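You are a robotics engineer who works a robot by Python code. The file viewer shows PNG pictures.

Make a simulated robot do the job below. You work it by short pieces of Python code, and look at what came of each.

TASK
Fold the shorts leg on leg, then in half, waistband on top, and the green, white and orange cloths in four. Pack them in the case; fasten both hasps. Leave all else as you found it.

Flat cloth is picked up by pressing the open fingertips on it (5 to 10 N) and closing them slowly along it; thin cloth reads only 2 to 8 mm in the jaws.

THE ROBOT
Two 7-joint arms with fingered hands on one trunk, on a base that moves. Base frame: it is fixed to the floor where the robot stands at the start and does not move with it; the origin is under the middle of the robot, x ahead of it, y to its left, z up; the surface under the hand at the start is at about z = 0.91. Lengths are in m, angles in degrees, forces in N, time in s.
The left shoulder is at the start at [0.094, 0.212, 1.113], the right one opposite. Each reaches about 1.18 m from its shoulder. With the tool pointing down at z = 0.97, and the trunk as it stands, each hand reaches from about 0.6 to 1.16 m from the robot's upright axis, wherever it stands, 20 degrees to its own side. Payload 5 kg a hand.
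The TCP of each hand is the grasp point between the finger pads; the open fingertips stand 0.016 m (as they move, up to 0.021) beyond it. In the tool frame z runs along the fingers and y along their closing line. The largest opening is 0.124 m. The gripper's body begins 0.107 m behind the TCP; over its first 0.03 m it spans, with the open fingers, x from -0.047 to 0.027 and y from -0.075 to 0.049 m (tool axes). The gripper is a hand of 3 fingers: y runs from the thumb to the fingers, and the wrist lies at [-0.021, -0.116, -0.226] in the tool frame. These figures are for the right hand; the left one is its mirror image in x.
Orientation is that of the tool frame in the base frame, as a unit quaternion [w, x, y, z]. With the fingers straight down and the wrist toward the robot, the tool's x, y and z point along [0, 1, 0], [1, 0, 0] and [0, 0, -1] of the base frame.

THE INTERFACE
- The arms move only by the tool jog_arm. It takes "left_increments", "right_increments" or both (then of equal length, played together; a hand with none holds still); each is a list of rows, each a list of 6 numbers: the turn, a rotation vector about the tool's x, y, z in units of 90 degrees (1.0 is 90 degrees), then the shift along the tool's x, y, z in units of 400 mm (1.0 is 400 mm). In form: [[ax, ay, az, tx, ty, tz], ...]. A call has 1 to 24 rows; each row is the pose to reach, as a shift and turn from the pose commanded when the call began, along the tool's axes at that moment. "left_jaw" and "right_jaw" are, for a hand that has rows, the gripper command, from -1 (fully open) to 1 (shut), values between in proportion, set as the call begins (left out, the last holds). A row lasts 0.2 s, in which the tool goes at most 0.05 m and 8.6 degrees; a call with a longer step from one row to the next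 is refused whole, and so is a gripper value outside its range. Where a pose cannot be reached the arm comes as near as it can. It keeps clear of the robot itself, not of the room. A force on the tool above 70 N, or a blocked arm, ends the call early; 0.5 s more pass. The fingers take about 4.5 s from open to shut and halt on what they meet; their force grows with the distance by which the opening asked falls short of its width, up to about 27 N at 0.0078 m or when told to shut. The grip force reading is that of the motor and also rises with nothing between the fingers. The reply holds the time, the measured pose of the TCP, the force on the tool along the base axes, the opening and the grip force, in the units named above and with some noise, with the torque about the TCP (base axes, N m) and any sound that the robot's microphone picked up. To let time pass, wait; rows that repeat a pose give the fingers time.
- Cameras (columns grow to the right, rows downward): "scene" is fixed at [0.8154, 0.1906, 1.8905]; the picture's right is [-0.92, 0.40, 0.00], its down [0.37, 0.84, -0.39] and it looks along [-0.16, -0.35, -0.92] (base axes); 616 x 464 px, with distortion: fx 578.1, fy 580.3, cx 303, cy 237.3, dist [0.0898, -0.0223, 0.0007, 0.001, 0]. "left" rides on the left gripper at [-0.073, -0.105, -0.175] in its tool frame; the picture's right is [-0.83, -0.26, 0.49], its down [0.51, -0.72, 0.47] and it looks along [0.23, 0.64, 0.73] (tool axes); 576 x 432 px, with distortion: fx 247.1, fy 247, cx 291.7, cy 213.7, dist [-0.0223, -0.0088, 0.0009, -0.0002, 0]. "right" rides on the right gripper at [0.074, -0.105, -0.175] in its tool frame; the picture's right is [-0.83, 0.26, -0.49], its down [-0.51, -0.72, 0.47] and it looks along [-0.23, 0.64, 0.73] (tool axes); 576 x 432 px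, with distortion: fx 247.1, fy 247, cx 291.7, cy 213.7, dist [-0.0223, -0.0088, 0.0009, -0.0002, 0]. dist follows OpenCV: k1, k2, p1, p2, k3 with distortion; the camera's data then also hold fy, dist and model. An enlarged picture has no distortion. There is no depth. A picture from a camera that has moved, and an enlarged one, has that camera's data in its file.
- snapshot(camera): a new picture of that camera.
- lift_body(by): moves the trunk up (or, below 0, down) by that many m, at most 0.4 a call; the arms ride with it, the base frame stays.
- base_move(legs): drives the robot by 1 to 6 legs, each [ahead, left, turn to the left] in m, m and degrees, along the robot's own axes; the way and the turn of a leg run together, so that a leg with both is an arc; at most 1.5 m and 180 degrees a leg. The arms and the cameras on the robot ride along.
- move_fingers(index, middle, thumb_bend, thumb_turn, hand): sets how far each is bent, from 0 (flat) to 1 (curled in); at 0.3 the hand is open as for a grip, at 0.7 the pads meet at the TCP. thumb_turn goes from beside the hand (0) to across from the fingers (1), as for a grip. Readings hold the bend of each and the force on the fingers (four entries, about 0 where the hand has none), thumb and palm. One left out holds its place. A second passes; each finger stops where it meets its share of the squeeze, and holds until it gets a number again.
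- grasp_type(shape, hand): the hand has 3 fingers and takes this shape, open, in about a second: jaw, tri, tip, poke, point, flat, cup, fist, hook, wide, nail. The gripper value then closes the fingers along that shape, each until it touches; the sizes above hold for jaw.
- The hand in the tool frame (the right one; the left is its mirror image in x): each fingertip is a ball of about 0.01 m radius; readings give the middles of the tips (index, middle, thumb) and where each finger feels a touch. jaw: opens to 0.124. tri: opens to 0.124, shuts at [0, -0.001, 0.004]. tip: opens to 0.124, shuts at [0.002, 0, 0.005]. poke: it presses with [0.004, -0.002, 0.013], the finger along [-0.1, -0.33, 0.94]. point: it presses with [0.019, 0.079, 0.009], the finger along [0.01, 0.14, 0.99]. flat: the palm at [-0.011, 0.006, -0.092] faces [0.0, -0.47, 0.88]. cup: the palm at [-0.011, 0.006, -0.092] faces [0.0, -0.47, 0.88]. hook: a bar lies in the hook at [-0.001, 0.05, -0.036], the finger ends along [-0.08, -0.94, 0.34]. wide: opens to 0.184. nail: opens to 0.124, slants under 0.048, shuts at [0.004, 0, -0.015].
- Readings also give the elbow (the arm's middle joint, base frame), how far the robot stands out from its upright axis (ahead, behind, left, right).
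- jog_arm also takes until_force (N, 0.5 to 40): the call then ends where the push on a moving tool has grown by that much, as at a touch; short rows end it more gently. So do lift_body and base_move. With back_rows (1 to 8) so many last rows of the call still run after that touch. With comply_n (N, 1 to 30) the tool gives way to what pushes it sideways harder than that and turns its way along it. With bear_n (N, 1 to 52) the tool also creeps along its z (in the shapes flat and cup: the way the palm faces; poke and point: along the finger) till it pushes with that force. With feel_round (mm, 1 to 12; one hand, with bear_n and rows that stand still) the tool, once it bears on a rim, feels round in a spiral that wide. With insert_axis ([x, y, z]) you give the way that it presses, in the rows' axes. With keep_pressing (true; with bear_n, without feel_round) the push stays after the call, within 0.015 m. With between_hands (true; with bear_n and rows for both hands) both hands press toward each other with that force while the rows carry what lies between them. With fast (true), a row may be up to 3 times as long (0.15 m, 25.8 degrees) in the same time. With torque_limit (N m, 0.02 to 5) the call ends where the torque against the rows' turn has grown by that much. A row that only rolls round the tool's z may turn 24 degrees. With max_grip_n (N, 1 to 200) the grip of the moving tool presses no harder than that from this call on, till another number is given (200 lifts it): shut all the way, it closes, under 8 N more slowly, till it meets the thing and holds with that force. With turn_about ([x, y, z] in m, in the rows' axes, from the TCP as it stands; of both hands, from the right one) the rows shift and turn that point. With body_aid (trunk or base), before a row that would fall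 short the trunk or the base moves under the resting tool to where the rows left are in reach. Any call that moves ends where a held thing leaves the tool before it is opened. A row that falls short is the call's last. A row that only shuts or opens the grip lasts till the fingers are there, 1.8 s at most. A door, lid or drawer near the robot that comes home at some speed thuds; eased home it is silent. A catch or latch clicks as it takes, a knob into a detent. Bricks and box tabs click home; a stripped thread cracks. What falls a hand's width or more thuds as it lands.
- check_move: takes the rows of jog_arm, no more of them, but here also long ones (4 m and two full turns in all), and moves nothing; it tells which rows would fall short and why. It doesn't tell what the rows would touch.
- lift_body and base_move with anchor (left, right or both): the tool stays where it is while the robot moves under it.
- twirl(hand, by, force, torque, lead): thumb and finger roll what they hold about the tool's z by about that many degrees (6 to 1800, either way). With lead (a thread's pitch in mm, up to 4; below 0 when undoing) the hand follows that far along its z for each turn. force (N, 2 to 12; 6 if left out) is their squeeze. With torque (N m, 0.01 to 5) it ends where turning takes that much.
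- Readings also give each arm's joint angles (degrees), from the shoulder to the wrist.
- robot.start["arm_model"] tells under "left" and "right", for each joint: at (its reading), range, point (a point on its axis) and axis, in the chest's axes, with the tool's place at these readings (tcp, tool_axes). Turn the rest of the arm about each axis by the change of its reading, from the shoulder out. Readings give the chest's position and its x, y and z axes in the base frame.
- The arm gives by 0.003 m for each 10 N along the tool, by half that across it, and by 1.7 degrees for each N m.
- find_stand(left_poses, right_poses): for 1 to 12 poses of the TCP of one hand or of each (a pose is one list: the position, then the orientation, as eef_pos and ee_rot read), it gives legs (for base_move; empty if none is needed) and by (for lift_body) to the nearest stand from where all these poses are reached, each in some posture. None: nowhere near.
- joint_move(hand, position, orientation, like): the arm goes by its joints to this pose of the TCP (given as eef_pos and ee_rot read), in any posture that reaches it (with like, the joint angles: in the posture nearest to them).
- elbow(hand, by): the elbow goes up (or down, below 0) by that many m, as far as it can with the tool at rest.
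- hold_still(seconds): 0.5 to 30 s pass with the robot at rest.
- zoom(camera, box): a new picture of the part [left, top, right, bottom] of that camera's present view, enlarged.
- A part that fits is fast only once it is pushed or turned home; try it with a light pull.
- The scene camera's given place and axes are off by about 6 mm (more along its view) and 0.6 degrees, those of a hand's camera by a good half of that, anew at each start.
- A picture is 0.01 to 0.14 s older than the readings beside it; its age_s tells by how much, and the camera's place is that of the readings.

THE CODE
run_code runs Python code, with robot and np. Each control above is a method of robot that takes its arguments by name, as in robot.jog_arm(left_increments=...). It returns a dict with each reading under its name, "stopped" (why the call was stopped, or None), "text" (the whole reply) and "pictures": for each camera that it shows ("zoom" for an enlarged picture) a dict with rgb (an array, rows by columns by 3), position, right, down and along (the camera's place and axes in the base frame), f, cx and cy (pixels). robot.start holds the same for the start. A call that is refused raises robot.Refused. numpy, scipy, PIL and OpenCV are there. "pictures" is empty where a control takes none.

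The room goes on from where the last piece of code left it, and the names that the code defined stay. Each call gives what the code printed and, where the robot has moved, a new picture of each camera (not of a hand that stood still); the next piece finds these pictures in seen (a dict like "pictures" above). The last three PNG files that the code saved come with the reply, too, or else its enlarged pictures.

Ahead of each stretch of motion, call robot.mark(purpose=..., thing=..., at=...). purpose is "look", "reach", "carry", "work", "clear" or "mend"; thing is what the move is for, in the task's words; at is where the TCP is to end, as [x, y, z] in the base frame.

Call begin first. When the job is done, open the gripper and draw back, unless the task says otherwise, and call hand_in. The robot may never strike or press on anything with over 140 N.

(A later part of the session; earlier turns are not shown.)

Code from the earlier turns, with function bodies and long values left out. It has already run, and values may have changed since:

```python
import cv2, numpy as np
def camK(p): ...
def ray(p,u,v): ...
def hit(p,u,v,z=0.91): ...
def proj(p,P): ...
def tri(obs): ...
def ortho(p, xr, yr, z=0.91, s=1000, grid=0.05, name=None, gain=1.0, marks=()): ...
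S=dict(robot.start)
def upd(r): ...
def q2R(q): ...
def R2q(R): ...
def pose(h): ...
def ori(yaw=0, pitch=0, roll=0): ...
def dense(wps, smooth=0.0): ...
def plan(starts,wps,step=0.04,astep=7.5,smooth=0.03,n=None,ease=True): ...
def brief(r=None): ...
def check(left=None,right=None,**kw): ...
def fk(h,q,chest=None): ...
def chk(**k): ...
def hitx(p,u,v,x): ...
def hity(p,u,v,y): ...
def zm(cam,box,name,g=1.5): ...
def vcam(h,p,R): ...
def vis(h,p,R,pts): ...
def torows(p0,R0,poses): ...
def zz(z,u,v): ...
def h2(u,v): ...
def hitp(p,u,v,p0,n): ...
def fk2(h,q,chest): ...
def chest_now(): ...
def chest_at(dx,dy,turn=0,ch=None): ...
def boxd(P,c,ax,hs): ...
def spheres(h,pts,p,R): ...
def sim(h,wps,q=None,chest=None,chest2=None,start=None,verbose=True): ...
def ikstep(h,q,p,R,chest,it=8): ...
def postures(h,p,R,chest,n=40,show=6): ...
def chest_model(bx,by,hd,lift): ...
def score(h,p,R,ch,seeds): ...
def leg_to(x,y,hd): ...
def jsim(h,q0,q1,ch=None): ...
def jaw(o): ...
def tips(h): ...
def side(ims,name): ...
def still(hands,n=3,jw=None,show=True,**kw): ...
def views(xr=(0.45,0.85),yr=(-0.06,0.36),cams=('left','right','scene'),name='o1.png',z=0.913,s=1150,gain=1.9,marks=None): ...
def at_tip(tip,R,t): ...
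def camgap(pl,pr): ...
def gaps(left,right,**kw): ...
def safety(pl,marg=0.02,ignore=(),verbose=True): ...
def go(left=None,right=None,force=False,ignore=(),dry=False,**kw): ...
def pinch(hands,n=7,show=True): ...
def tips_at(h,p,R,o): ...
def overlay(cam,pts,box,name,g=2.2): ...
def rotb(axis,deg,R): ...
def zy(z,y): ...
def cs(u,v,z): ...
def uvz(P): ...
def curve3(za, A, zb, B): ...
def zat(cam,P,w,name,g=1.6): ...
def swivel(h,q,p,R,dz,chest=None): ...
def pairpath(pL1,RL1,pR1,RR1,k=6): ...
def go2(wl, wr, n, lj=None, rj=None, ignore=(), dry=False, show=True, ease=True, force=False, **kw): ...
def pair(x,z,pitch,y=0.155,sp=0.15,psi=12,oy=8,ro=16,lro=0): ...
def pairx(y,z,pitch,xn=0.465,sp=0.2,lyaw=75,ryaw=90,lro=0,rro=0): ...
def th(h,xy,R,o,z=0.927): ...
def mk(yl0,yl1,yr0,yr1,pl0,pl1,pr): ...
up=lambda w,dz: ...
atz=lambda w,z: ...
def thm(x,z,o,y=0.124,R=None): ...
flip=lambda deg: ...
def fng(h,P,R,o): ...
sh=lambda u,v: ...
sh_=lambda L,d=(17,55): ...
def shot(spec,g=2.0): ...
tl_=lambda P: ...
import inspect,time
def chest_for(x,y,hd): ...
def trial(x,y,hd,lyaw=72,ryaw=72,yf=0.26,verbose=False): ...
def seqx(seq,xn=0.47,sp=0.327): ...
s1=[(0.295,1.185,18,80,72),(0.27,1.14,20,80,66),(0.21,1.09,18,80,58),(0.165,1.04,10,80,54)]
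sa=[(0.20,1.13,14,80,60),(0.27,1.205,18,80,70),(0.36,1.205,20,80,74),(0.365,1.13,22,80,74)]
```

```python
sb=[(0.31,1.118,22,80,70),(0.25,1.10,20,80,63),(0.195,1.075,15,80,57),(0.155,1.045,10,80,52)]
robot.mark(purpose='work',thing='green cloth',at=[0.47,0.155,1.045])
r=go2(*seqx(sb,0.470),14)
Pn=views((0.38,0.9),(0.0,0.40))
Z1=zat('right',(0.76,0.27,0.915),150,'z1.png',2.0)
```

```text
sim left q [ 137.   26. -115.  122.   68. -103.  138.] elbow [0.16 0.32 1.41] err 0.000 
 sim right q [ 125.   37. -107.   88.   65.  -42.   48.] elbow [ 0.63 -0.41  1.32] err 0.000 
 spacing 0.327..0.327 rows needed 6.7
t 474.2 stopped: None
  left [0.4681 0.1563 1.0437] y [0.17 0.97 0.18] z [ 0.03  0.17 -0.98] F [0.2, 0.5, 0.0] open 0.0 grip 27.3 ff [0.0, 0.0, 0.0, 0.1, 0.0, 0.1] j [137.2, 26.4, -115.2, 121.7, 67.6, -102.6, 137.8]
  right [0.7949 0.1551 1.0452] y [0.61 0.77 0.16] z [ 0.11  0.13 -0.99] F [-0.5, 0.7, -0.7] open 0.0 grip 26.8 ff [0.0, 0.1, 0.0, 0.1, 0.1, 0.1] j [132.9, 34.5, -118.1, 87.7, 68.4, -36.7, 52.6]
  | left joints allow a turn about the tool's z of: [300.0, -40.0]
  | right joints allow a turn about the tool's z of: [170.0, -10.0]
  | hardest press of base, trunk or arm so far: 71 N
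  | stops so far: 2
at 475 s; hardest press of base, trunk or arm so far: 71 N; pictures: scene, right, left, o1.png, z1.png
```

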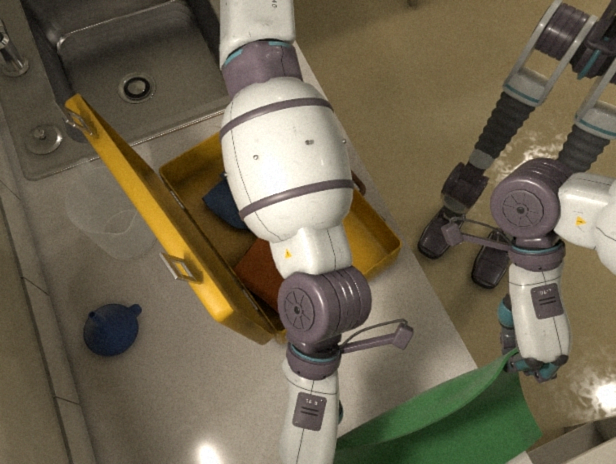

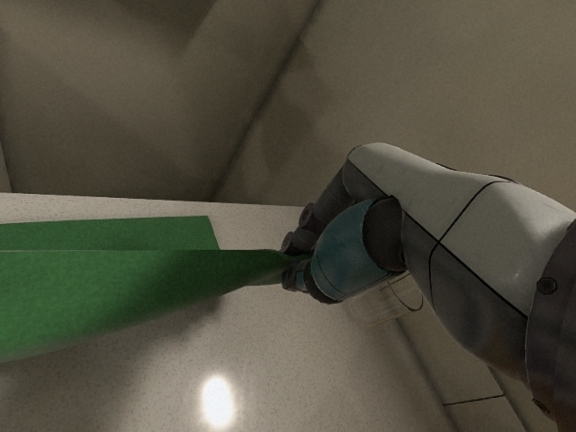

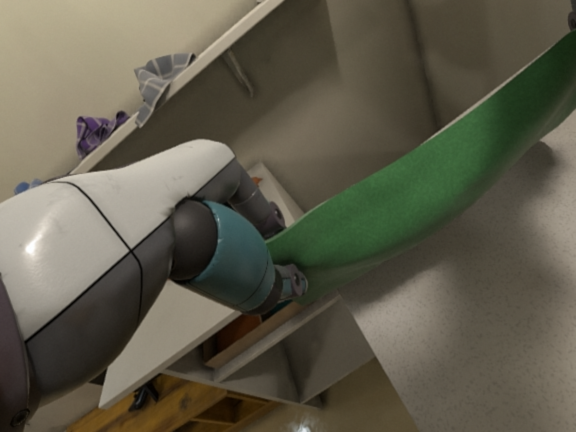

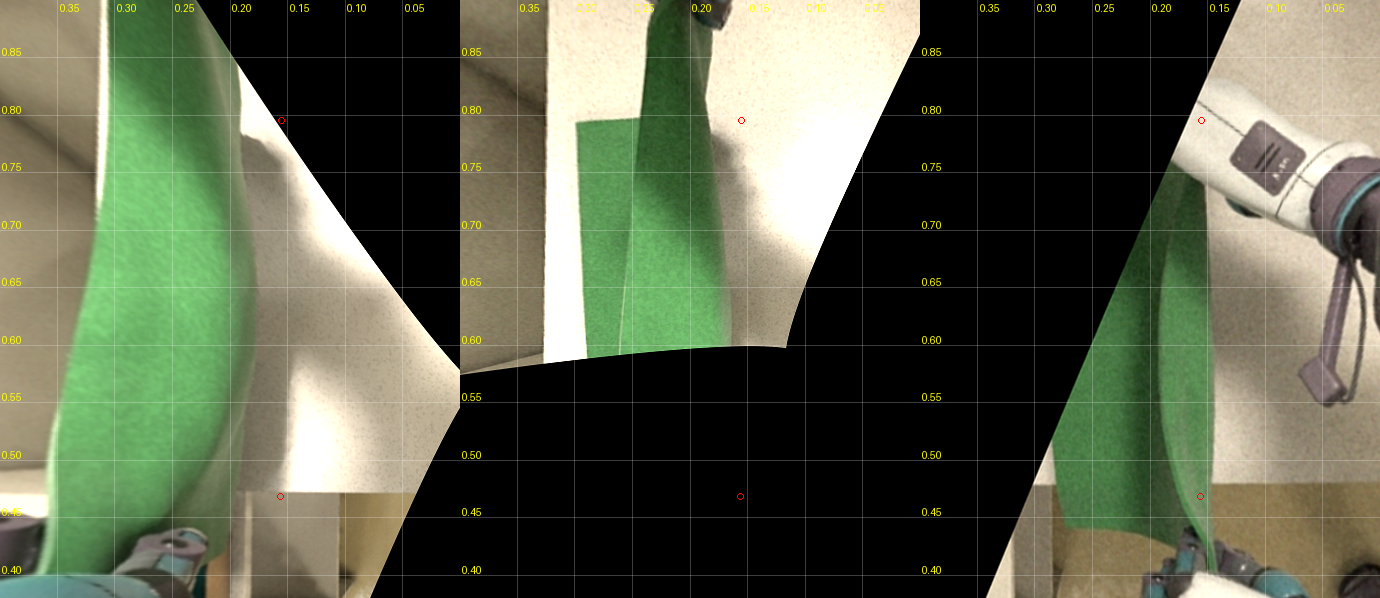

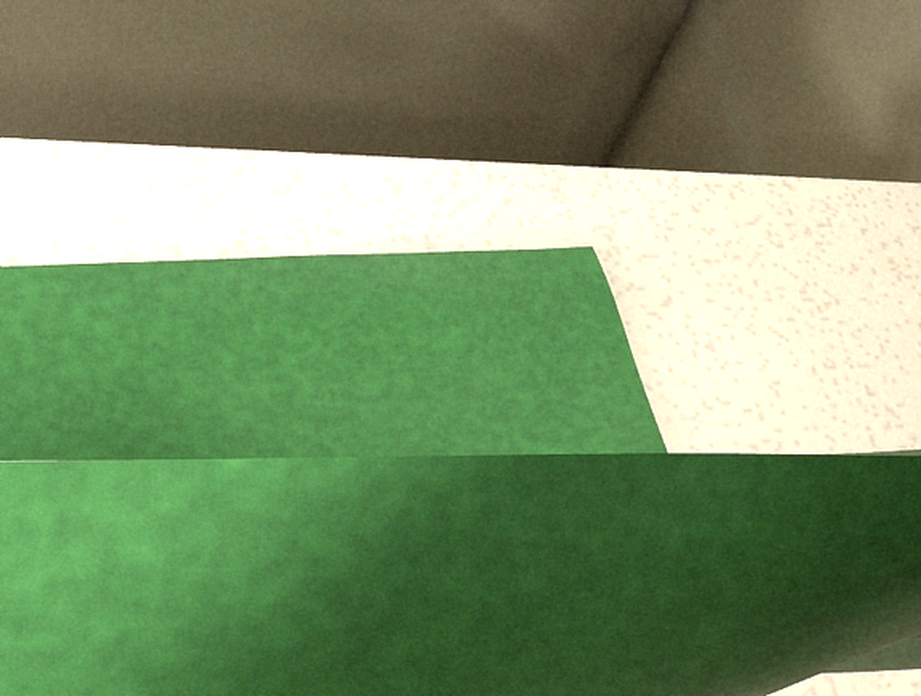

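```python
wl=[((0.465,0.18,1.015),ori(82,2)),((0.46,0.218,0.985),ori(86,-6)),((0.456,0.254,0.943),ori(88,-15))]
wr=[((0.792,0.185,1.015),ori(56,2)),((0.787,0.235,0.985),ori(64,-5)),((0.782,0.277,0.943),ori(72,-12))]
print(go2(wl,wr,10,dry=True))
q=None
for w in wr:
    q,b,e=sim('right',[w],q=q,verbose=False);print(q.round(0),b['lid'],b['case'],round(e,4))
_=sim('left',wl)
```

```text
sim left q [ 125.   43. -111.  110.   73.  -86.  123.] elbow [0.05 0.4  1.31] err 0.000 
 sim right q [ 115.    9. -101.   41.  101.  -57.   -7.] elbow [ 0.57 -0.18  1.25] err 0.000 {('lid', 'fore1'): 0.013}
 spacing 0.327..0.327 rows needed 5.1
False
[ 129.   29. -116.   78.   84.  -40.   35.] (0.035, 'fore2') (0.157, 'thumb') 0.0
[ 122.   20. -109.   62.   97.  -47.   13.] (0.02, 'fore1') (0.182, 'fore1') 0.0
[ 115.    9. -104.   41.  104.  -56.   -8.] (0.014, 'fore1') (0.151, 'fore1') 0.0
    left [0.465 0.18  1.015] q [ 134.   32. -114.  119.   69.  -97.  134.] elbow [0.13 0.35 1.38] err 0.000
    left [0.46  0.218 0.985] q [ 131.   37. -113.  115.   71.  -92.  130.] elbow [0.09 0.38 1.35] err 0.000
    left [0.456 0.254 0.943] q [ 126.   43. -112.  110.   73.  -85.  123.] elbow [0.05 0.39 1.32] err 0.000
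   clear {'shelf': (0.065, 'elbow'), 'counter': (0.075, 'fing')}
at 475 s; hardest press of base, trunk or arm so far: 71 N; pictures: none, as the robot has not moved
```

```python
wr=[((0.792,0.185,1.015),ori(56,2,-2)),((0.787,0.235,0.985),ori(64,-5,-5)),((0.782,0.277,0.944),ori(72,-12,-6))]
robot.mark(purpose='work',thing='green cloth',at=[0.456,0.254,0.943])
r=go2(wl,wr,12)
Pn=views((0.38,0.9),(0.0,0.40))
Z1=zat('right',(0.76,0.27,0.915),200,'z1.png',2.0)
Z2=zat('left',(0.48,0.25,0.915),240,'z2.png',2.0)
```

```text
sim left q [ 125.   43. -110.  110.   73.  -86.  123.] elbow [0.05 0.4  1.31] err 0.000 
 sim right q [ 116.   10. -103.   46.   95.  -56.   -3.] elbow [ 0.57 -0.18  1.25] err 0.000 
 spacing 0.327..0.327 rows needed 5.1
t 478.1 stopped: None
  left [0.4571 0.2548 0.9419] y [ 0.04  0.96 -0.26] z [-0.   -0.26 -0.97] F [0.5, 0.0, 0.1] open 0.0 grip 27.1 ff [0.1, 0.0, 0.0, 0.0, 0.0, 0.0] j [127.6, 42.2, -114.2, 110.4, 73.8, -83.4, 123.8]
  right [0.7822 0.2779 0.9448] y [ 0.3   0.93 -0.2 ] z [ 0.04 -0.22 -0.97] F [0.0, 0.8, -1.0] open 0.0 grip 26.8 ff [0.0, 0.0, 0.0, 0.0, 0.1, 0.0] j [118.3, 9.1, -109.9, 46.2, 101.4, -52.3, -3.7]
  | left joints allow a turn about the tool's z of: [270.0, -70.0]
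  | right joints allow a turn about the tool's z of: [80.0, -20.0]
  | hardest press of base, trunk or arm so far: 71 N
  | stops so far: 2
at 478 s; hardest press of base, trunk or arm so far: 71 N; pictures: scene, right, left, o1.png, z1.png, z2.png
```

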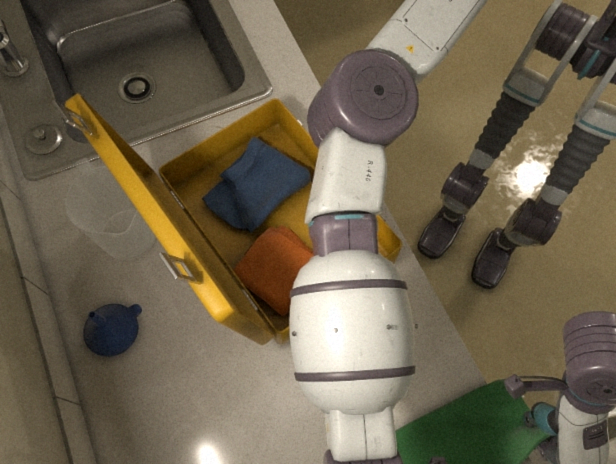

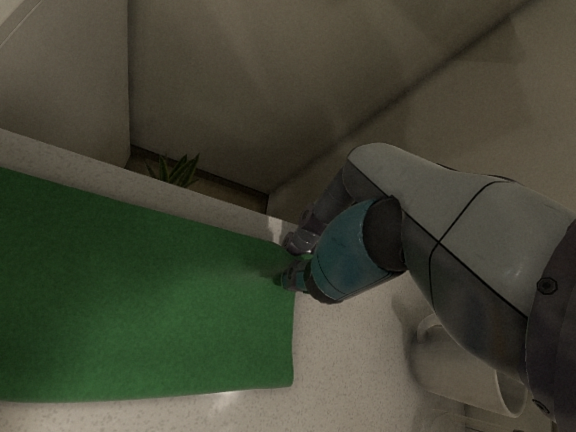

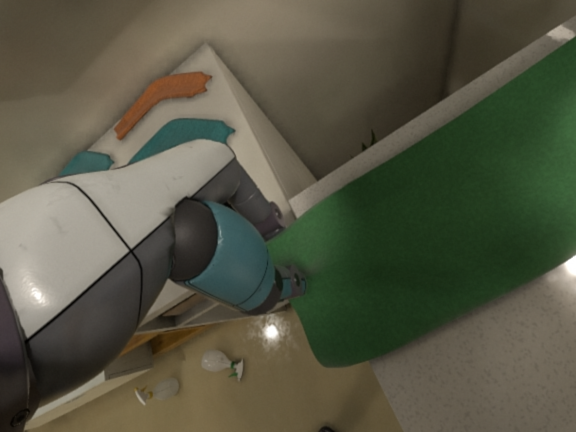

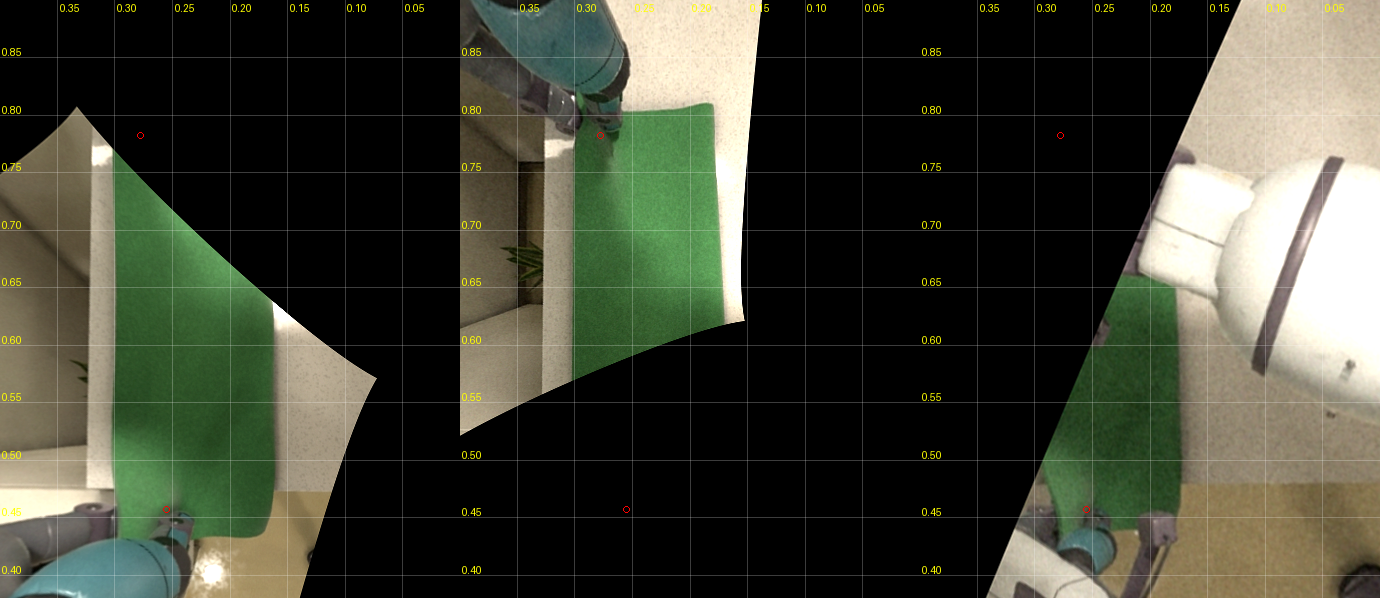

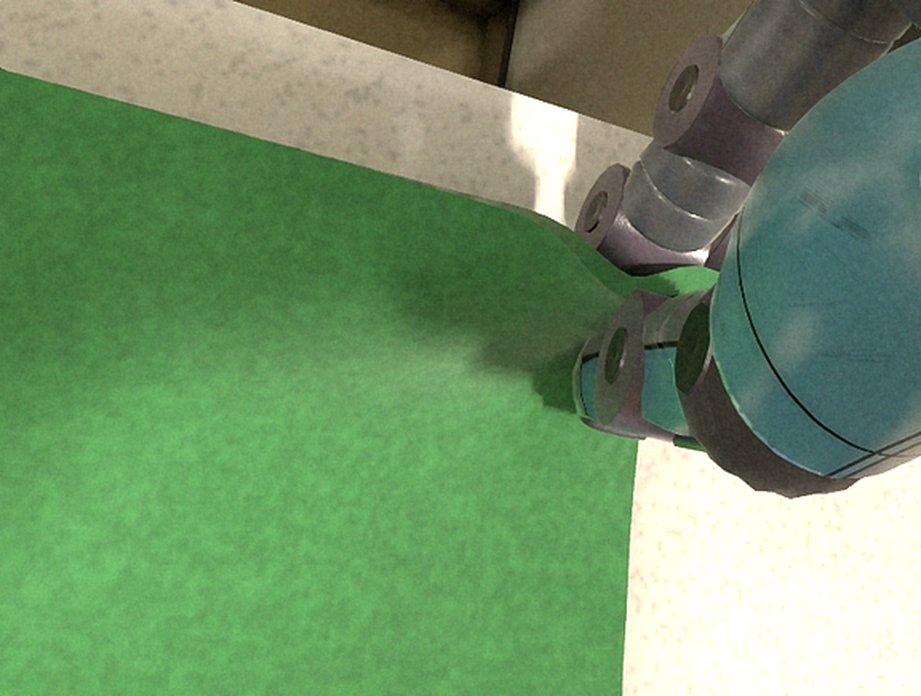

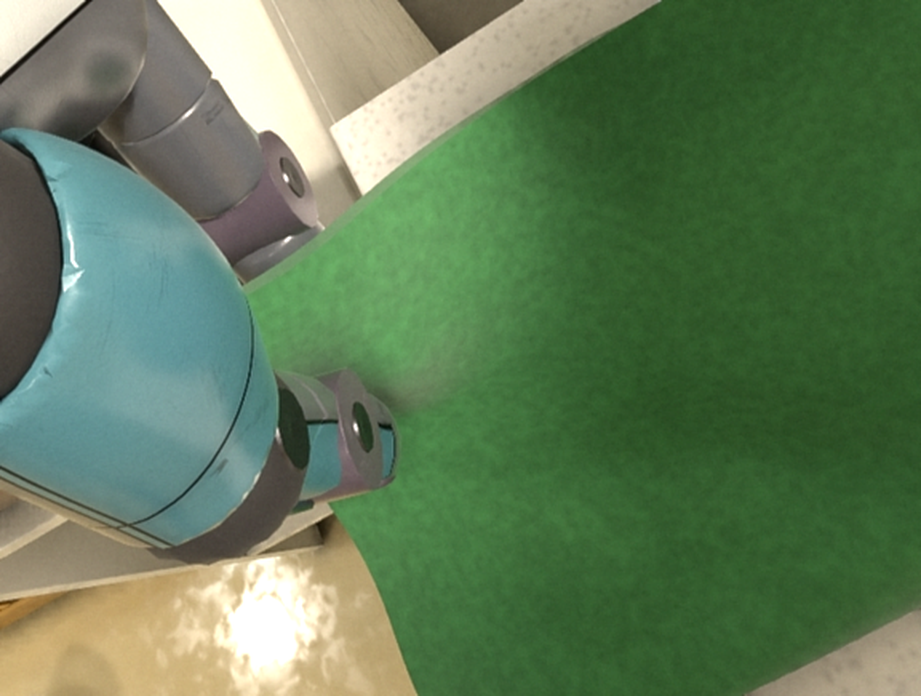

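```python
robot.mark(purpose='work',thing='green cloth',at=[0.456,0.243,0.94])
r=go2([((0.456,0.243,0.939),ori(88,-15))],[((0.782,0.269,0.942),ori(72,-12,-6))],2,show=False,force=True)
robot.mark(purpose='clear',thing='green cloth',at=[0.44,0.275,1.02])
r=still(['left','right'],n=1,jw=jaw(0.036),show=False)
r=go2([((0.452,0.262,0.965),ori(86,-12)),((0.44,0.275,1.02),ori(75,0))],[((0.783,0.285,0.968),ori(70,-10,-6)),((0.775,0.285,1.04),ori(62,0,-6))],6,force=True)
Pn=views((0.38,0.9),(0.0,0.40))
Z1=zat('right',(0.76,0.27,0.915),200,'z1.png',2.0)
Z2=zat('left',(0.48,0.25,0.915),240,'z2.png',2.0)
```

```text
sim left q [ 126.   42. -113.  111.   73.  -85.  125.] elbow [0.06 0.39 1.32] err 0.000 
 sim right q [ 118.   10. -109.   48.  100.  -53.   -3.] elbow [ 0.58 -0.19  1.27] err 0.000 
 spacing 0.326..0.327 rows needed 1.3
 sim left q [ 134.   45. -114.  119.   62.  -90.  116.] elbow [0.03 0.39 1.36] err 0.000 
 sim right q [ 126.   16. -110.   63.   87.  -47.   23.] elbow [ 0.59 -0.24  1.33] err 0.000 
 spacing 0.329..0.336 rows needed 4.0
t 482.5 stopped: None
  left [0.4395 0.275  1.021 ] y [ 0.25  0.97 -0.  ] z [-0.01 -0.   -1.  ] F [0.2, 0.4, 1.1] open 0.0375 grip 0.1 ff [0.0, 0.1, 0.0, 0.1, 0.1, 0.0] j [136.8, 44.1, -117.1, 119.3, 63.9, -88.4, 117.4]
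  right [0.7755 0.2834 1.0393] y [0.47 0.88 0.  ] z [ 0.09 -0.05 -0.99] F [-0.4, 0.4, -1.4] open 0.0366 grip 0.0 ff [0.0, 0.0, 0.1, 0.0, 0.1, 0.1] j [128.7, 15.3, -115.1, 63.4, 91.6, -43.6, 22.9]
  | left joints allow a turn about the tool's z of: [270.0, -70.0]
  | right joints allow a turn about the tool's z of: [100.0, -60.0]
  | hardest press of base, trunk or arm so far: 71 N
  | stops so far: 2
at 483 s; hardest press of base, trunk or arm so far: 71 N; pictures: scene, right, left, o1.png, z1.png, z2.png
```

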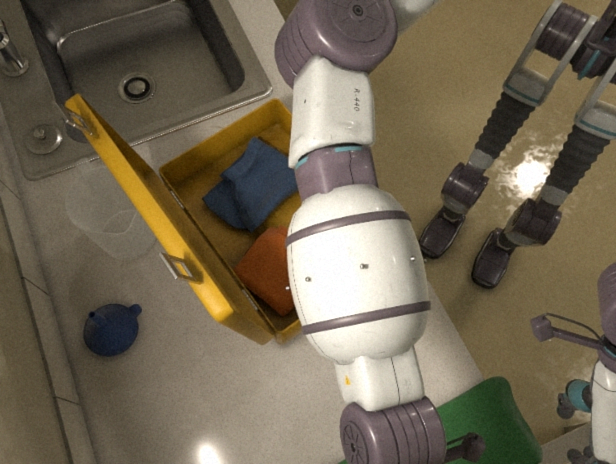

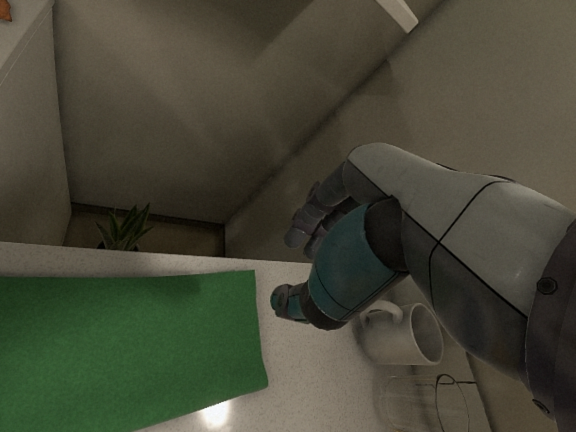

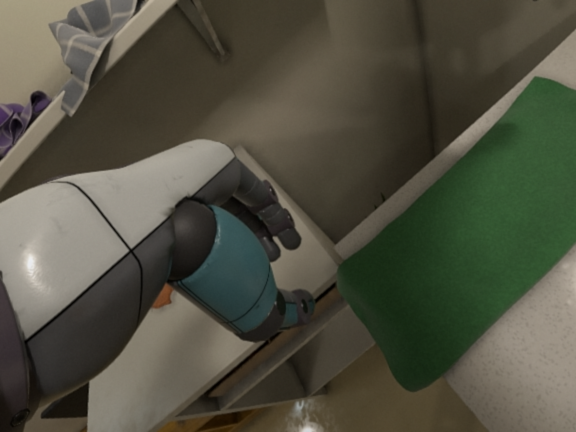

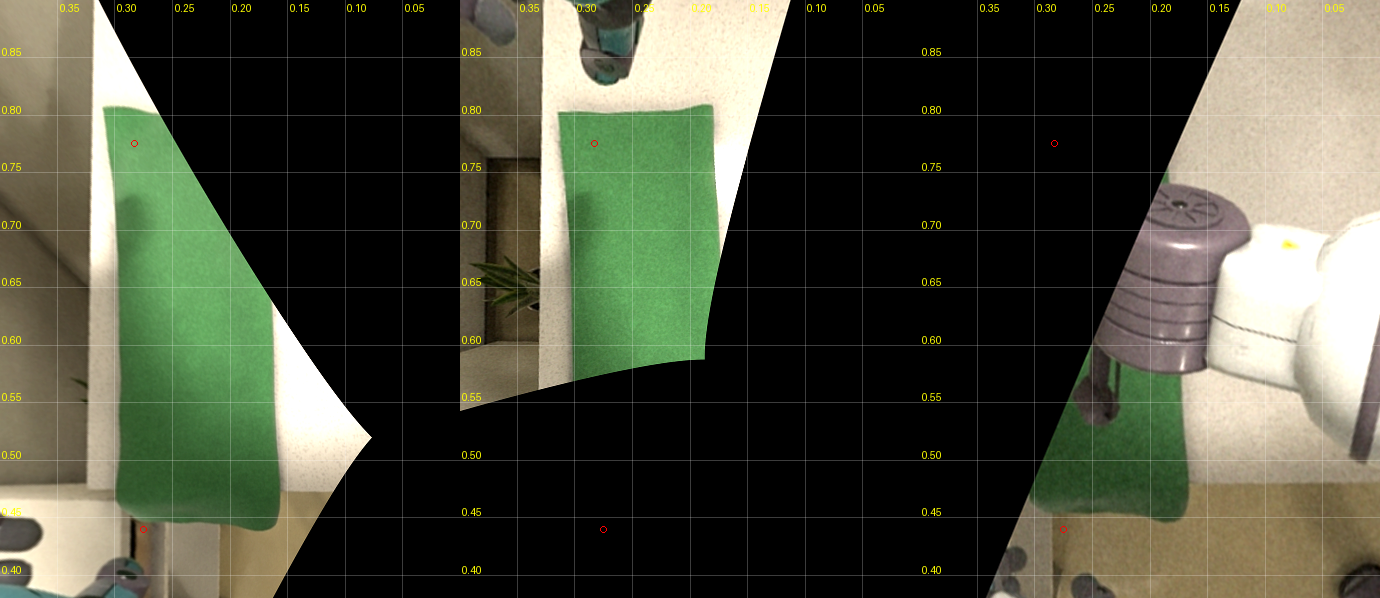

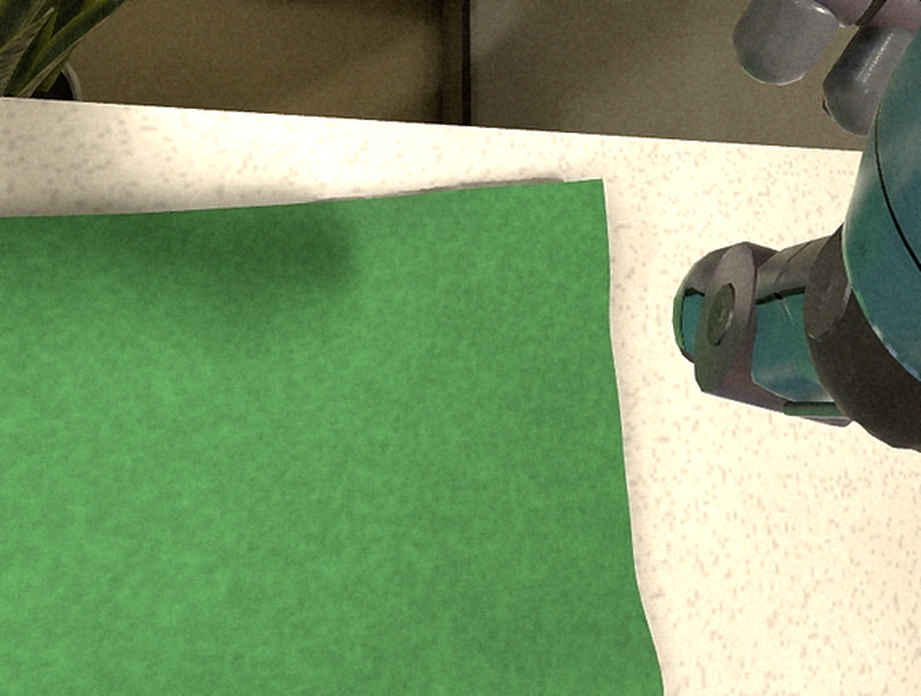

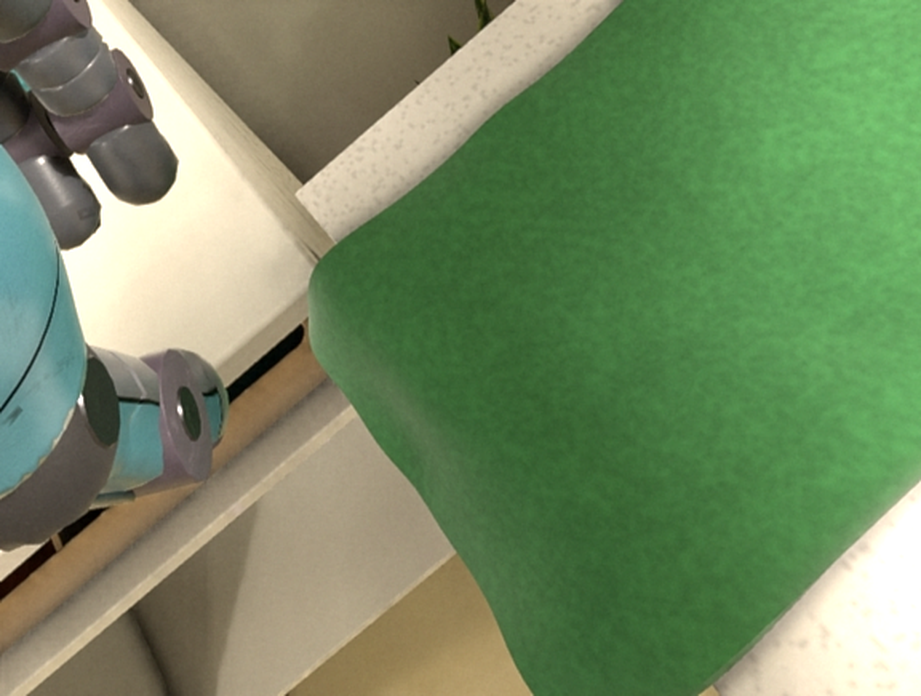

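```python
def thm2(x,z,o,y,R):return at_tip((x,y,z),R,(0,-(o/2+0.01),0.0035))
Rg=ori(3,52);yg=0.230
wl=[((0.40,0.25,1.0),ori(35,25)),thm2(0.385,0.865,0.10,yg-0.004,Rg),thm2(0.43,0.845,0.10,yg-0.002,Rg),thm2(0.472,0.848,0.10,yg,Rg),thm2(0.453,0.894,0.10,yg,Rg),thm2(0.453,0.894,0.004,yg,Rg),
 ((0.51,0.233,1.01),ori(3,35)),((0.60,0.237,1.05),ori(3,10)),((0.70,0.242,1.015),ori(3,-15)),((0.763,0.245,0.955),ori(3,-28))]
_=sim('left',wl)
wr=[((0.72,0.2,1.10),ori(62,3)),((0.66,-0.03,1.13),ori(70,10))]
_=sim('right',wr)
```

```text
left [0.4  0.25 1.  ] q [ 128.   62. -121.  139.   13.  -72.  101.] elbow [-0.1   0.42  1.3 ] err 0.000
    left [0.419 0.228 0.914] q [  99.   69. -115.  125.  -65.  -42.  133.] elbow [-0.17  0.4   1.19] err 0.000
    left [0.464 0.23  0.894] q [  97.   63. -112.  119.  -63.  -43.  133.] elbow [-0.13  0.41  1.17] err 0.000
    left [0.506 0.232 0.897] q [  96.   59. -109.  116.  -60.  -41.  132.] elbow [-0.09  0.41  1.16] err 0.000
    left [0.487 0.232 0.943] q [  99.   64. -108.  121.  -55.  -39.  127.] elbow [-0.13  0.41  1.18] err 0.000
    left [0.458 0.23  0.906] q [  93.   65. -107.  121.  -62.  -40.  131.] elbow [-0.15  0.4   1.16] err 0.000
    left [0.51  0.233 1.01 ] q [ 122.   61. -116.  124.   -4.  -31.   96.] elbow [-0.1   0.42  1.27] err 0.000
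    left [0.6   0.237 1.05 ] q [ 149.   35. -137.  105.   65.  -22.   61.] elbow [0.07 0.35 1.46] err 0.000
    left [0.7   0.242 1.015] q [ 133.   18. -123.   69.  111.  -51.   14.] elbow [0.22 0.29 1.38] err 0.000
    left [0.763 0.245 0.955] q [ 118.   -2. -117.   26.  116.  -72.   -6.] elbow [0.34 0.17 1.26] err 0.000
   clear {'shelf': (0.028, 'elbow'), 'lowunit': (0.051, 'wrist'), 'counter': (0.028, 'fing')}
    right [0.72 0.2  1.1 ] q [ 135.   30. -112.   86.   86.  -44.   34.] elbow [ 0.61 -0.35  1.39] err 0.000
    right [ 0.66 -0.03  1.13] q [ 136.   63. -105.  119.   81.  -45.   26.] elbow [ 0.58 -0.62  1.34] err 0.000
   clear {'lid': (0.071, 'fore1')}
at 483 s; hardest press of base, trunk or arm so far: 71 N; pictures: none, as the robot has not moved
```

```python
robot.mark(purpose='reach',thing='green cloth',at=list(np.round(wl[2][0],3)))
r=go(left=[wl[0],wl[1],thm2(0.415,0.845,0.10,yg-0.003,Rg)],right=wr,lj=jaw(0.10),force=True)
Z1=zat('left',(0.45,0.23,0.90),300,'z1.png',2.0)
Z2=zat('right',(0.47,0.23,0.90),200,'z2.png',2.0)
Z3=zat('scene',(0.47,0.22,0.90),150,'z3.png',1.5)
print(tips('left'))
```

```text
sim left q [  99.   65. -115.  121.  -64.  -44.  134.] elbow [-0.14  0.41  1.18] err 0.000 {('shelf', 'elbow'): 0.03}
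 sim right q [ 135.   63. -104.  119.   81.  -45.   26.] elbow [ 0.58 -0.62  1.33] err 0.000 
t 486.0 stopped: None
  left [0.4501 0.2287 0.8938] y [0.61 0.03 0.79] z [ 0.79  0.04 -0.61] F [-0.2, -0.1, 0.7] open 0.0981 grip 0.0 ff [0.1, 0.0, 0.0, 0.0, 0.0, 0.0] j [101.1, 63.4, -119.1, 119.9, -65.3, -45.6, 136.0]
  right [ 0.659  -0.0295  1.129 ] y [0.34 0.92 0.17] z [ 0.06  0.16 -0.98] F [-0.2, 0.3, -0.3] open 0.0366 grip 0.1 ff [0.0, 0.0, 0.0, 0.0, 0.0, 0.0] j [146.4, 61.1, -118.4, 118.7, 81.9, -38.7, 28.3]
  | left joints allow a turn about the tool's z of: [90.0, -160.0]
  | right joints allow a turn about the tool's z of: [160.0, -190.0]
  | hardest press of base, trunk or arm so far: 71 N
  | stops so far: 2
[array([0.4908, 0.2217, 0.9373]), array([0.4902, 0.2461, 0.938 ]), array([0.4152, 0.2271, 0.8439])]
at 486 s; hardest press of base, trunk or arm so far: 71 N; pictures: scene, right, left, z1.png, z2.png, z3.png
```

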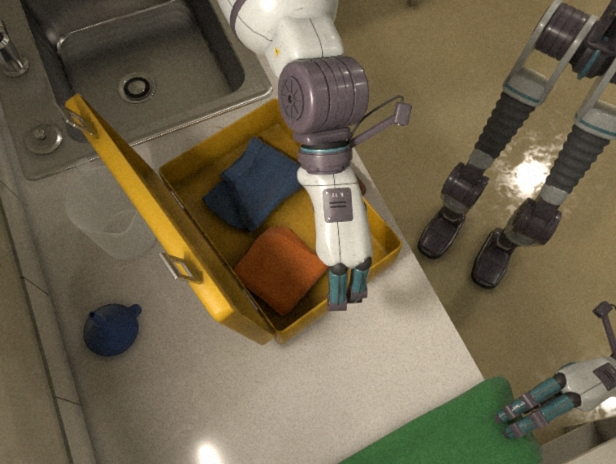

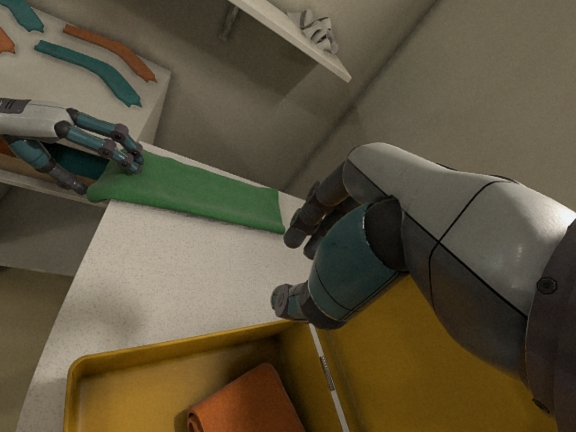

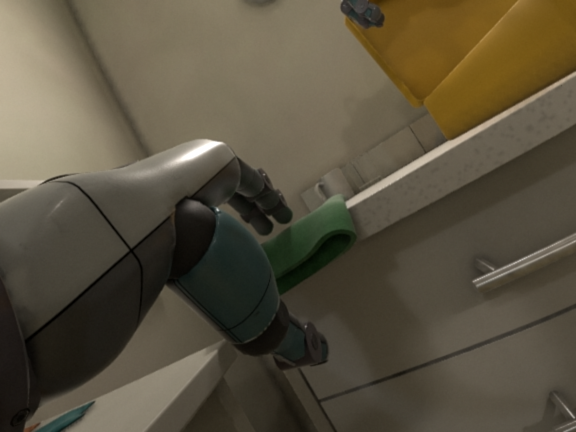

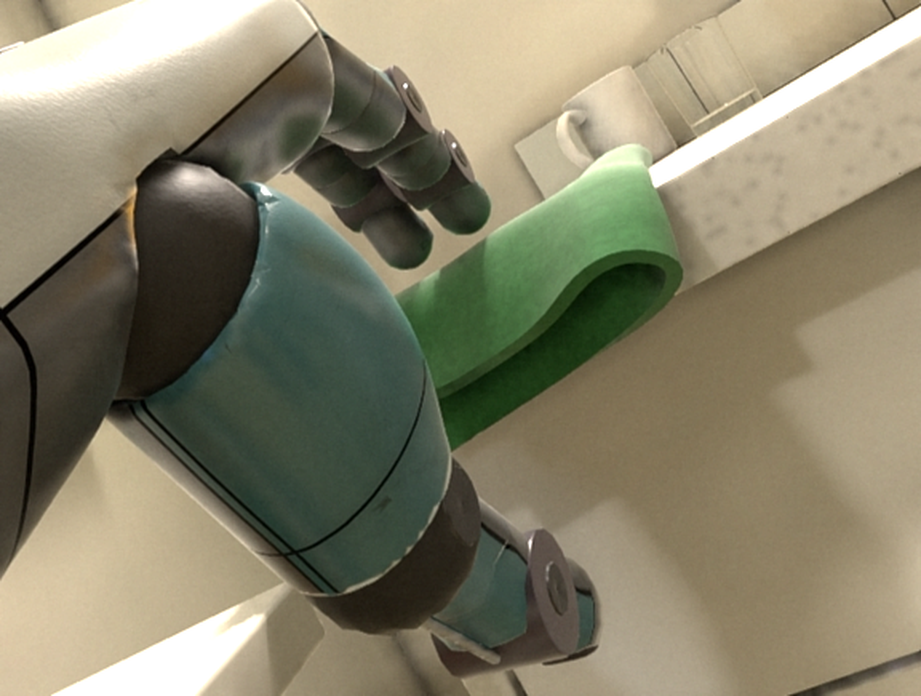

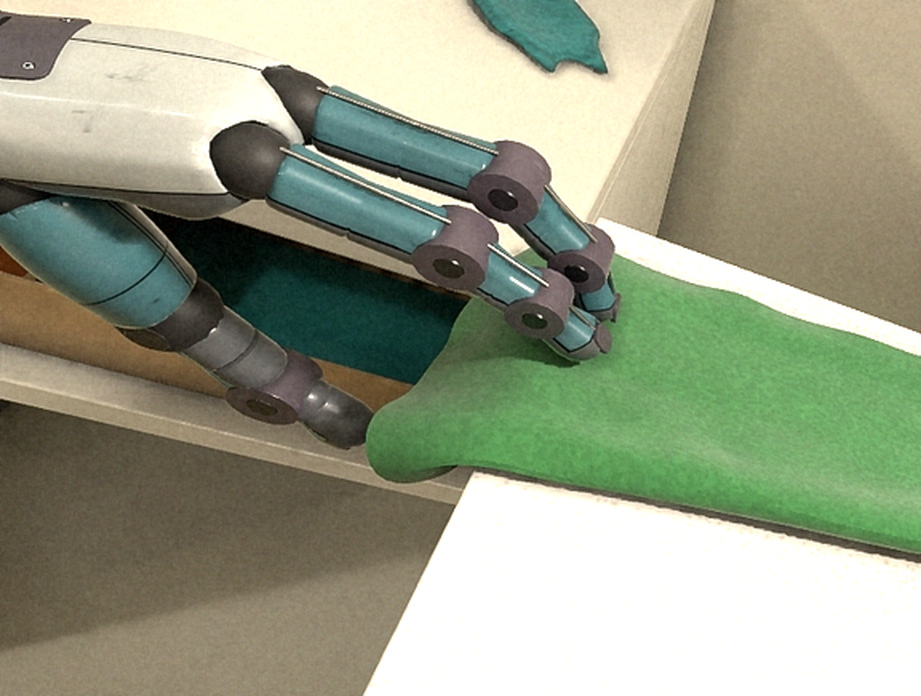

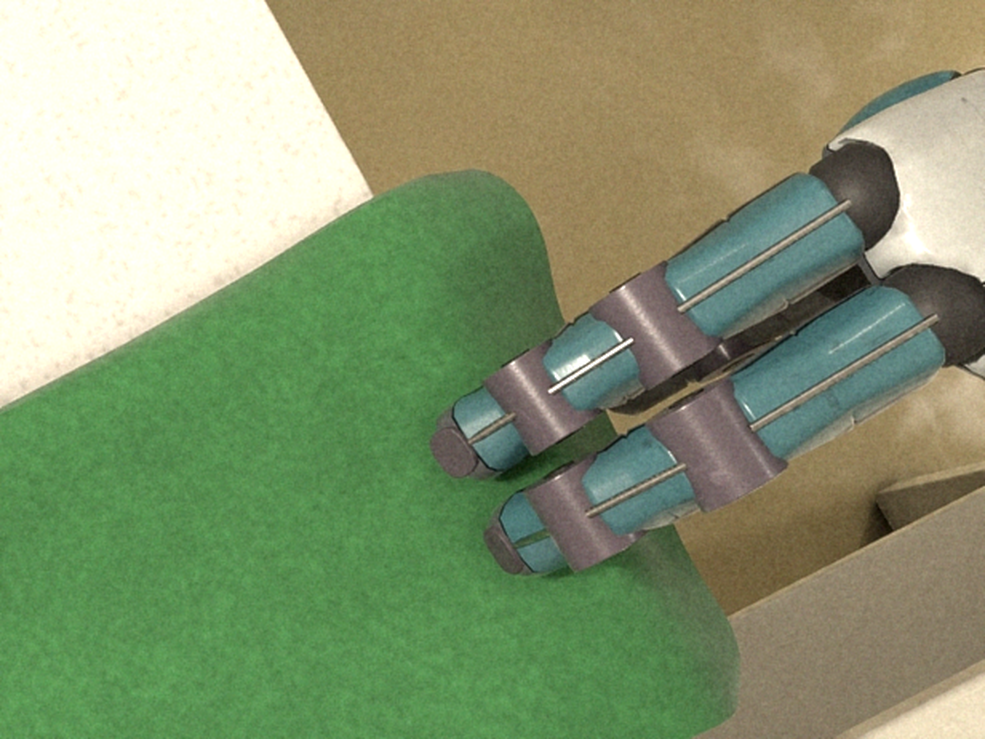

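```python
for y in (0.215,0.23,0.245):
    print(y,'low',np.round(hity(*zz(Z1,452,450),y),3),'up',np.round(hity(*zz(Z1,442,390),y),3))
print('roll',tri([zz(Z1,680,270),zz(Z2,367,440)]))
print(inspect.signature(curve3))
_=curve3(Z1,[(442,388),(500,352),(560,295),(610,257)],Z2,[(470,300),(450,335),(425,375),(395,402),(372,418),(367,445)])
for u,v in [(452,450),(520,412),(600,355),(660,312)]:
    print([np.round(hitx(*zz(Z1,u,v),x),3) for x in (0.445,0.46,0.47)])
```

```text
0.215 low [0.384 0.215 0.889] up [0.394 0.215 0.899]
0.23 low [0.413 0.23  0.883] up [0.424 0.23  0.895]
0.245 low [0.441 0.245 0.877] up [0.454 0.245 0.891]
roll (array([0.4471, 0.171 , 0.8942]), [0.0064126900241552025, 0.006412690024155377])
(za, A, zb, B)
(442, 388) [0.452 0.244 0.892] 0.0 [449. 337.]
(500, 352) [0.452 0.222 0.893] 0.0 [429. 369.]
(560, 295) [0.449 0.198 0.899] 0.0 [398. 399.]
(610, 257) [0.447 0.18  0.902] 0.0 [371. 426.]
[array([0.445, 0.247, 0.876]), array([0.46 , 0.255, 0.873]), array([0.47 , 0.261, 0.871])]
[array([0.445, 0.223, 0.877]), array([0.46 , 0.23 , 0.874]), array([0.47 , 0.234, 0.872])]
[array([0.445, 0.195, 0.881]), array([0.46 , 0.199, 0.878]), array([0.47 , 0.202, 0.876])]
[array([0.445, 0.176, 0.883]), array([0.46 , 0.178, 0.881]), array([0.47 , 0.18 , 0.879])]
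at 486 s; hardest press of base, trunk or arm so far: 71 N; pictures: none, as the robot has not moved
```

```python
yg=0.231
w=[thm2(0.45,0.844,0.10,yg,Rg),thm2(0.476,0.848,0.10,yg,Rg),thm2(0.472,0.858,0.10,yg,Rg),thm2(0.458,0.873,0.10,yg,Rg),thm2(0.455,0.895,0.10,yg,Rg)]
robot.mark(purpose='reach',thing='green cloth',at=list(np.round(w[-1][0],3)))
r=go(left=w,step=0.012,smooth=0.004,force=True)
Z1=zat('left',(0.45,0.23,0.91),220,'z1.png',2.0)
Z2=zat('right',(0.46,0.23,0.91),130,'z2.png',2.0)
print(tips('left'))
```

```text
sim left q [  98.   64. -107.  121.  -55.  -38.  127.] elbow [-0.13  0.41  1.18] err 0.000 
t 488.7 stopped: None
  left [0.489  0.2329 0.9442] y [0.61 0.03 0.79] z [ 0.79  0.04 -0.62] F [-0.2, 0.1, 0.5] open 0.0981 grip 0.2 ff [0.0, 0.1, 0.1, 0.0, 0.0, 0.0] j [106.3, 62.0, -116.8, 120.6, -56.0, -41.8, 131.1]
  right [ 0.6589 -0.0293  1.129 ] y [0.34 0.92 0.17] z [ 0.06  0.16 -0.98] F [0.1, 0.4, -0.9] open 0.0366 grip 0.1 ff [0.0, 0.1, 0.0, 0.0, 0.1, 0.0] j [146.4, 61.0, -118.4, 118.6, 82.1, -38.8, 28.3]
  | left joints allow a turn about the tool's z of: [90.0, -150.0]
  | hardest press of base, trunk or arm so far: 71 N
  | stops so far: 2
[array([0.53  , 0.2256, 0.9873]), array([0.5294, 0.25  , 0.9882]), array([0.4538, 0.2316, 0.8946])]
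at 489 s; hardest press of base, trunk or arm so far: 71 N; pictures: scene, left, z1.png, z2.png
```

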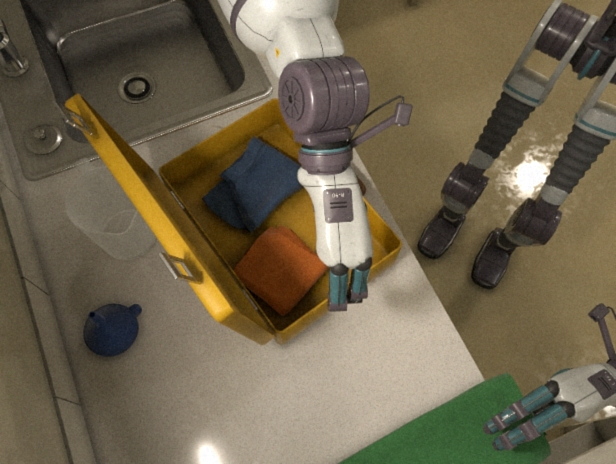

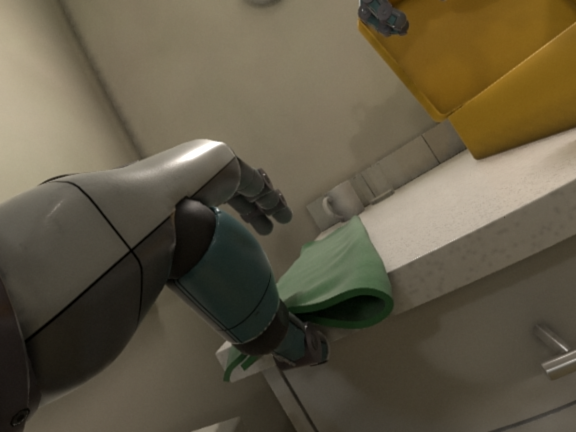

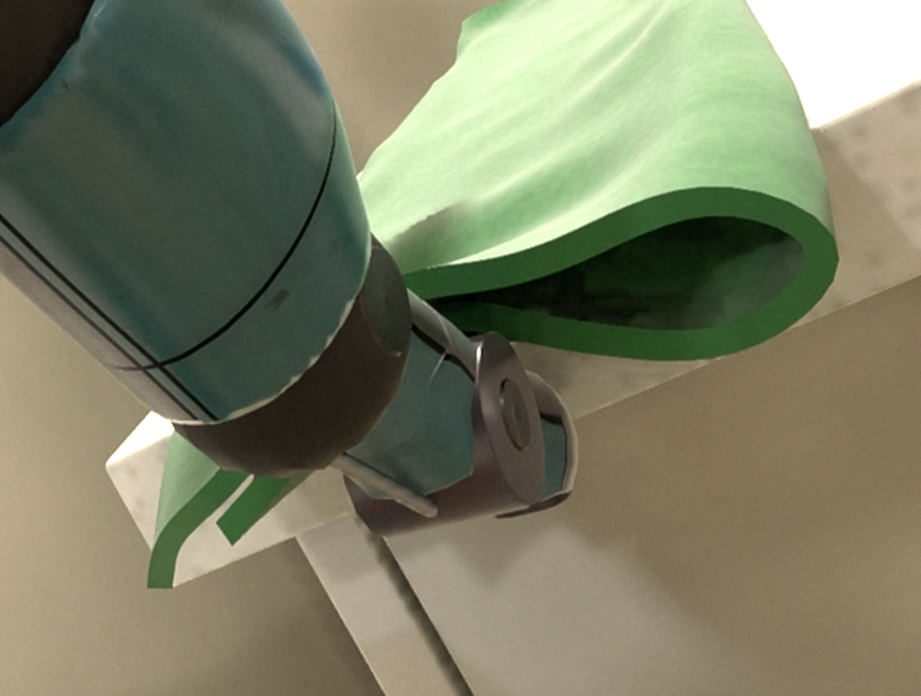

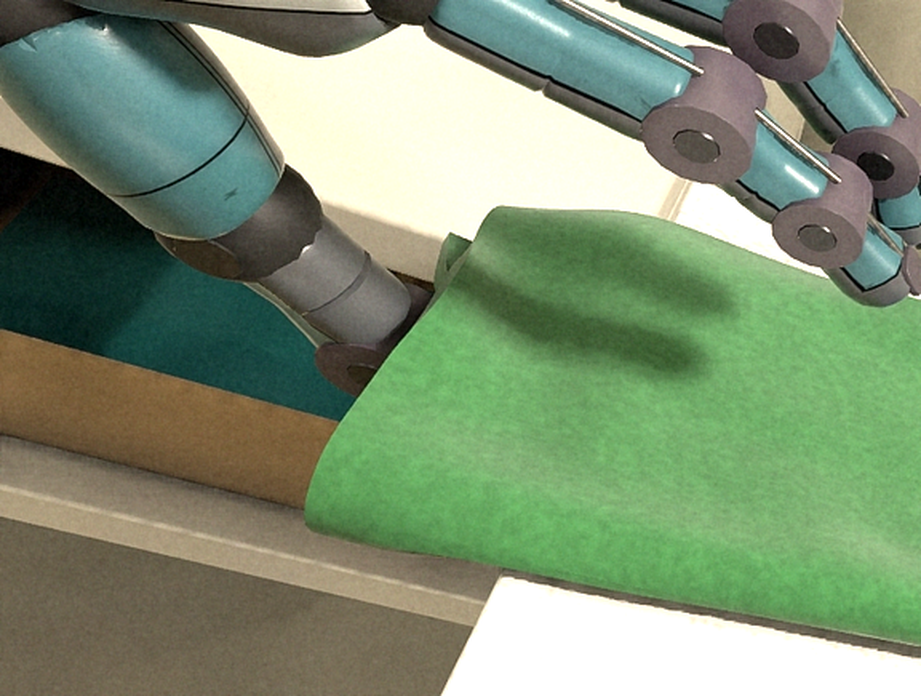

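```python
robot.mark(purpose='reach',thing='green cloth',at=list(np.round(thm2(0.456,0.897,0.004,yg,Rg)[0],3)))
r=go(left=[thm2(0.456,0.897,0.03,yg,Rg)],lj=jaw(0.03),n=13,ease=False,force=True,show=False)
print(S['left_opening'],tips('left'))
r=go(left=[thm2(0.456,0.897,0.003,yg,Rg)],lj=1,n=5,ease=False,force=True)
Z1=zat('left',(0.45,0.23,0.91),220,'z1.png',2.0)
Z2=zat('right',(0.46,0.23,0.91),130,'z2.png',2.0)
Z3=zat('right',(0.78,0.24,0.91),130,'z3.png',2.0)
print(tips('left'))
```

```text
sim left q [  94.   65. -106.  121.  -60.  -39.  130.] elbow [-0.14  0.41  1.16] err 0.000 
0.0306 [array([0.4872, 0.2247, 0.9347]), array([0.4867, 0.2467, 0.9353]), array([0.4558, 0.2312, 0.8963])]
 sim left q [  98.   64. -113.  120.  -62.  -42.  133.] elbow [-0.13  0.41  1.18] err 0.000 
t 493.5 stopped: None
  left [0.4607 0.2307 0.913 ] y [0.61 0.03 0.79] z [ 0.79  0.04 -0.61] F [1.8, 0.5, 11.0] open 0.0093 grip 0.1 ff [0.1, 0.1, 0.0, 0.0, 0.0, 0.1] j [103.6, 63.4, -118.8, 120.7, -62.1, -44.3, 134.3]
  right [ 0.6586 -0.0298  1.1292] y [0.34 0.92 0.17] z [ 0.06  0.16 -0.98] F [-0.2, 0.7, -1.1] open 0.0366 grip 0.0 ff [0.1, 0.0, 0.0, 0.0, 0.1, 0.0] j [146.6, 61.0, -118.3, 118.6, 82.2, -38.9, 28.2]
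  | left joints allow a turn about the tool's z of: [90.0, -160.0]
  | hardest press of base, trunk or arm so far: 71 N
  | stops so far: 2
[array([0.4788, 0.2244, 0.9251]), array([0.4772, 0.2472, 0.9261]), array([0.4567, 0.2296, 0.9017])]
at 494 s; hardest press of base, trunk or arm so far: 71 N; pictures: scene, left, z1.png, z2.png, z3.png
```

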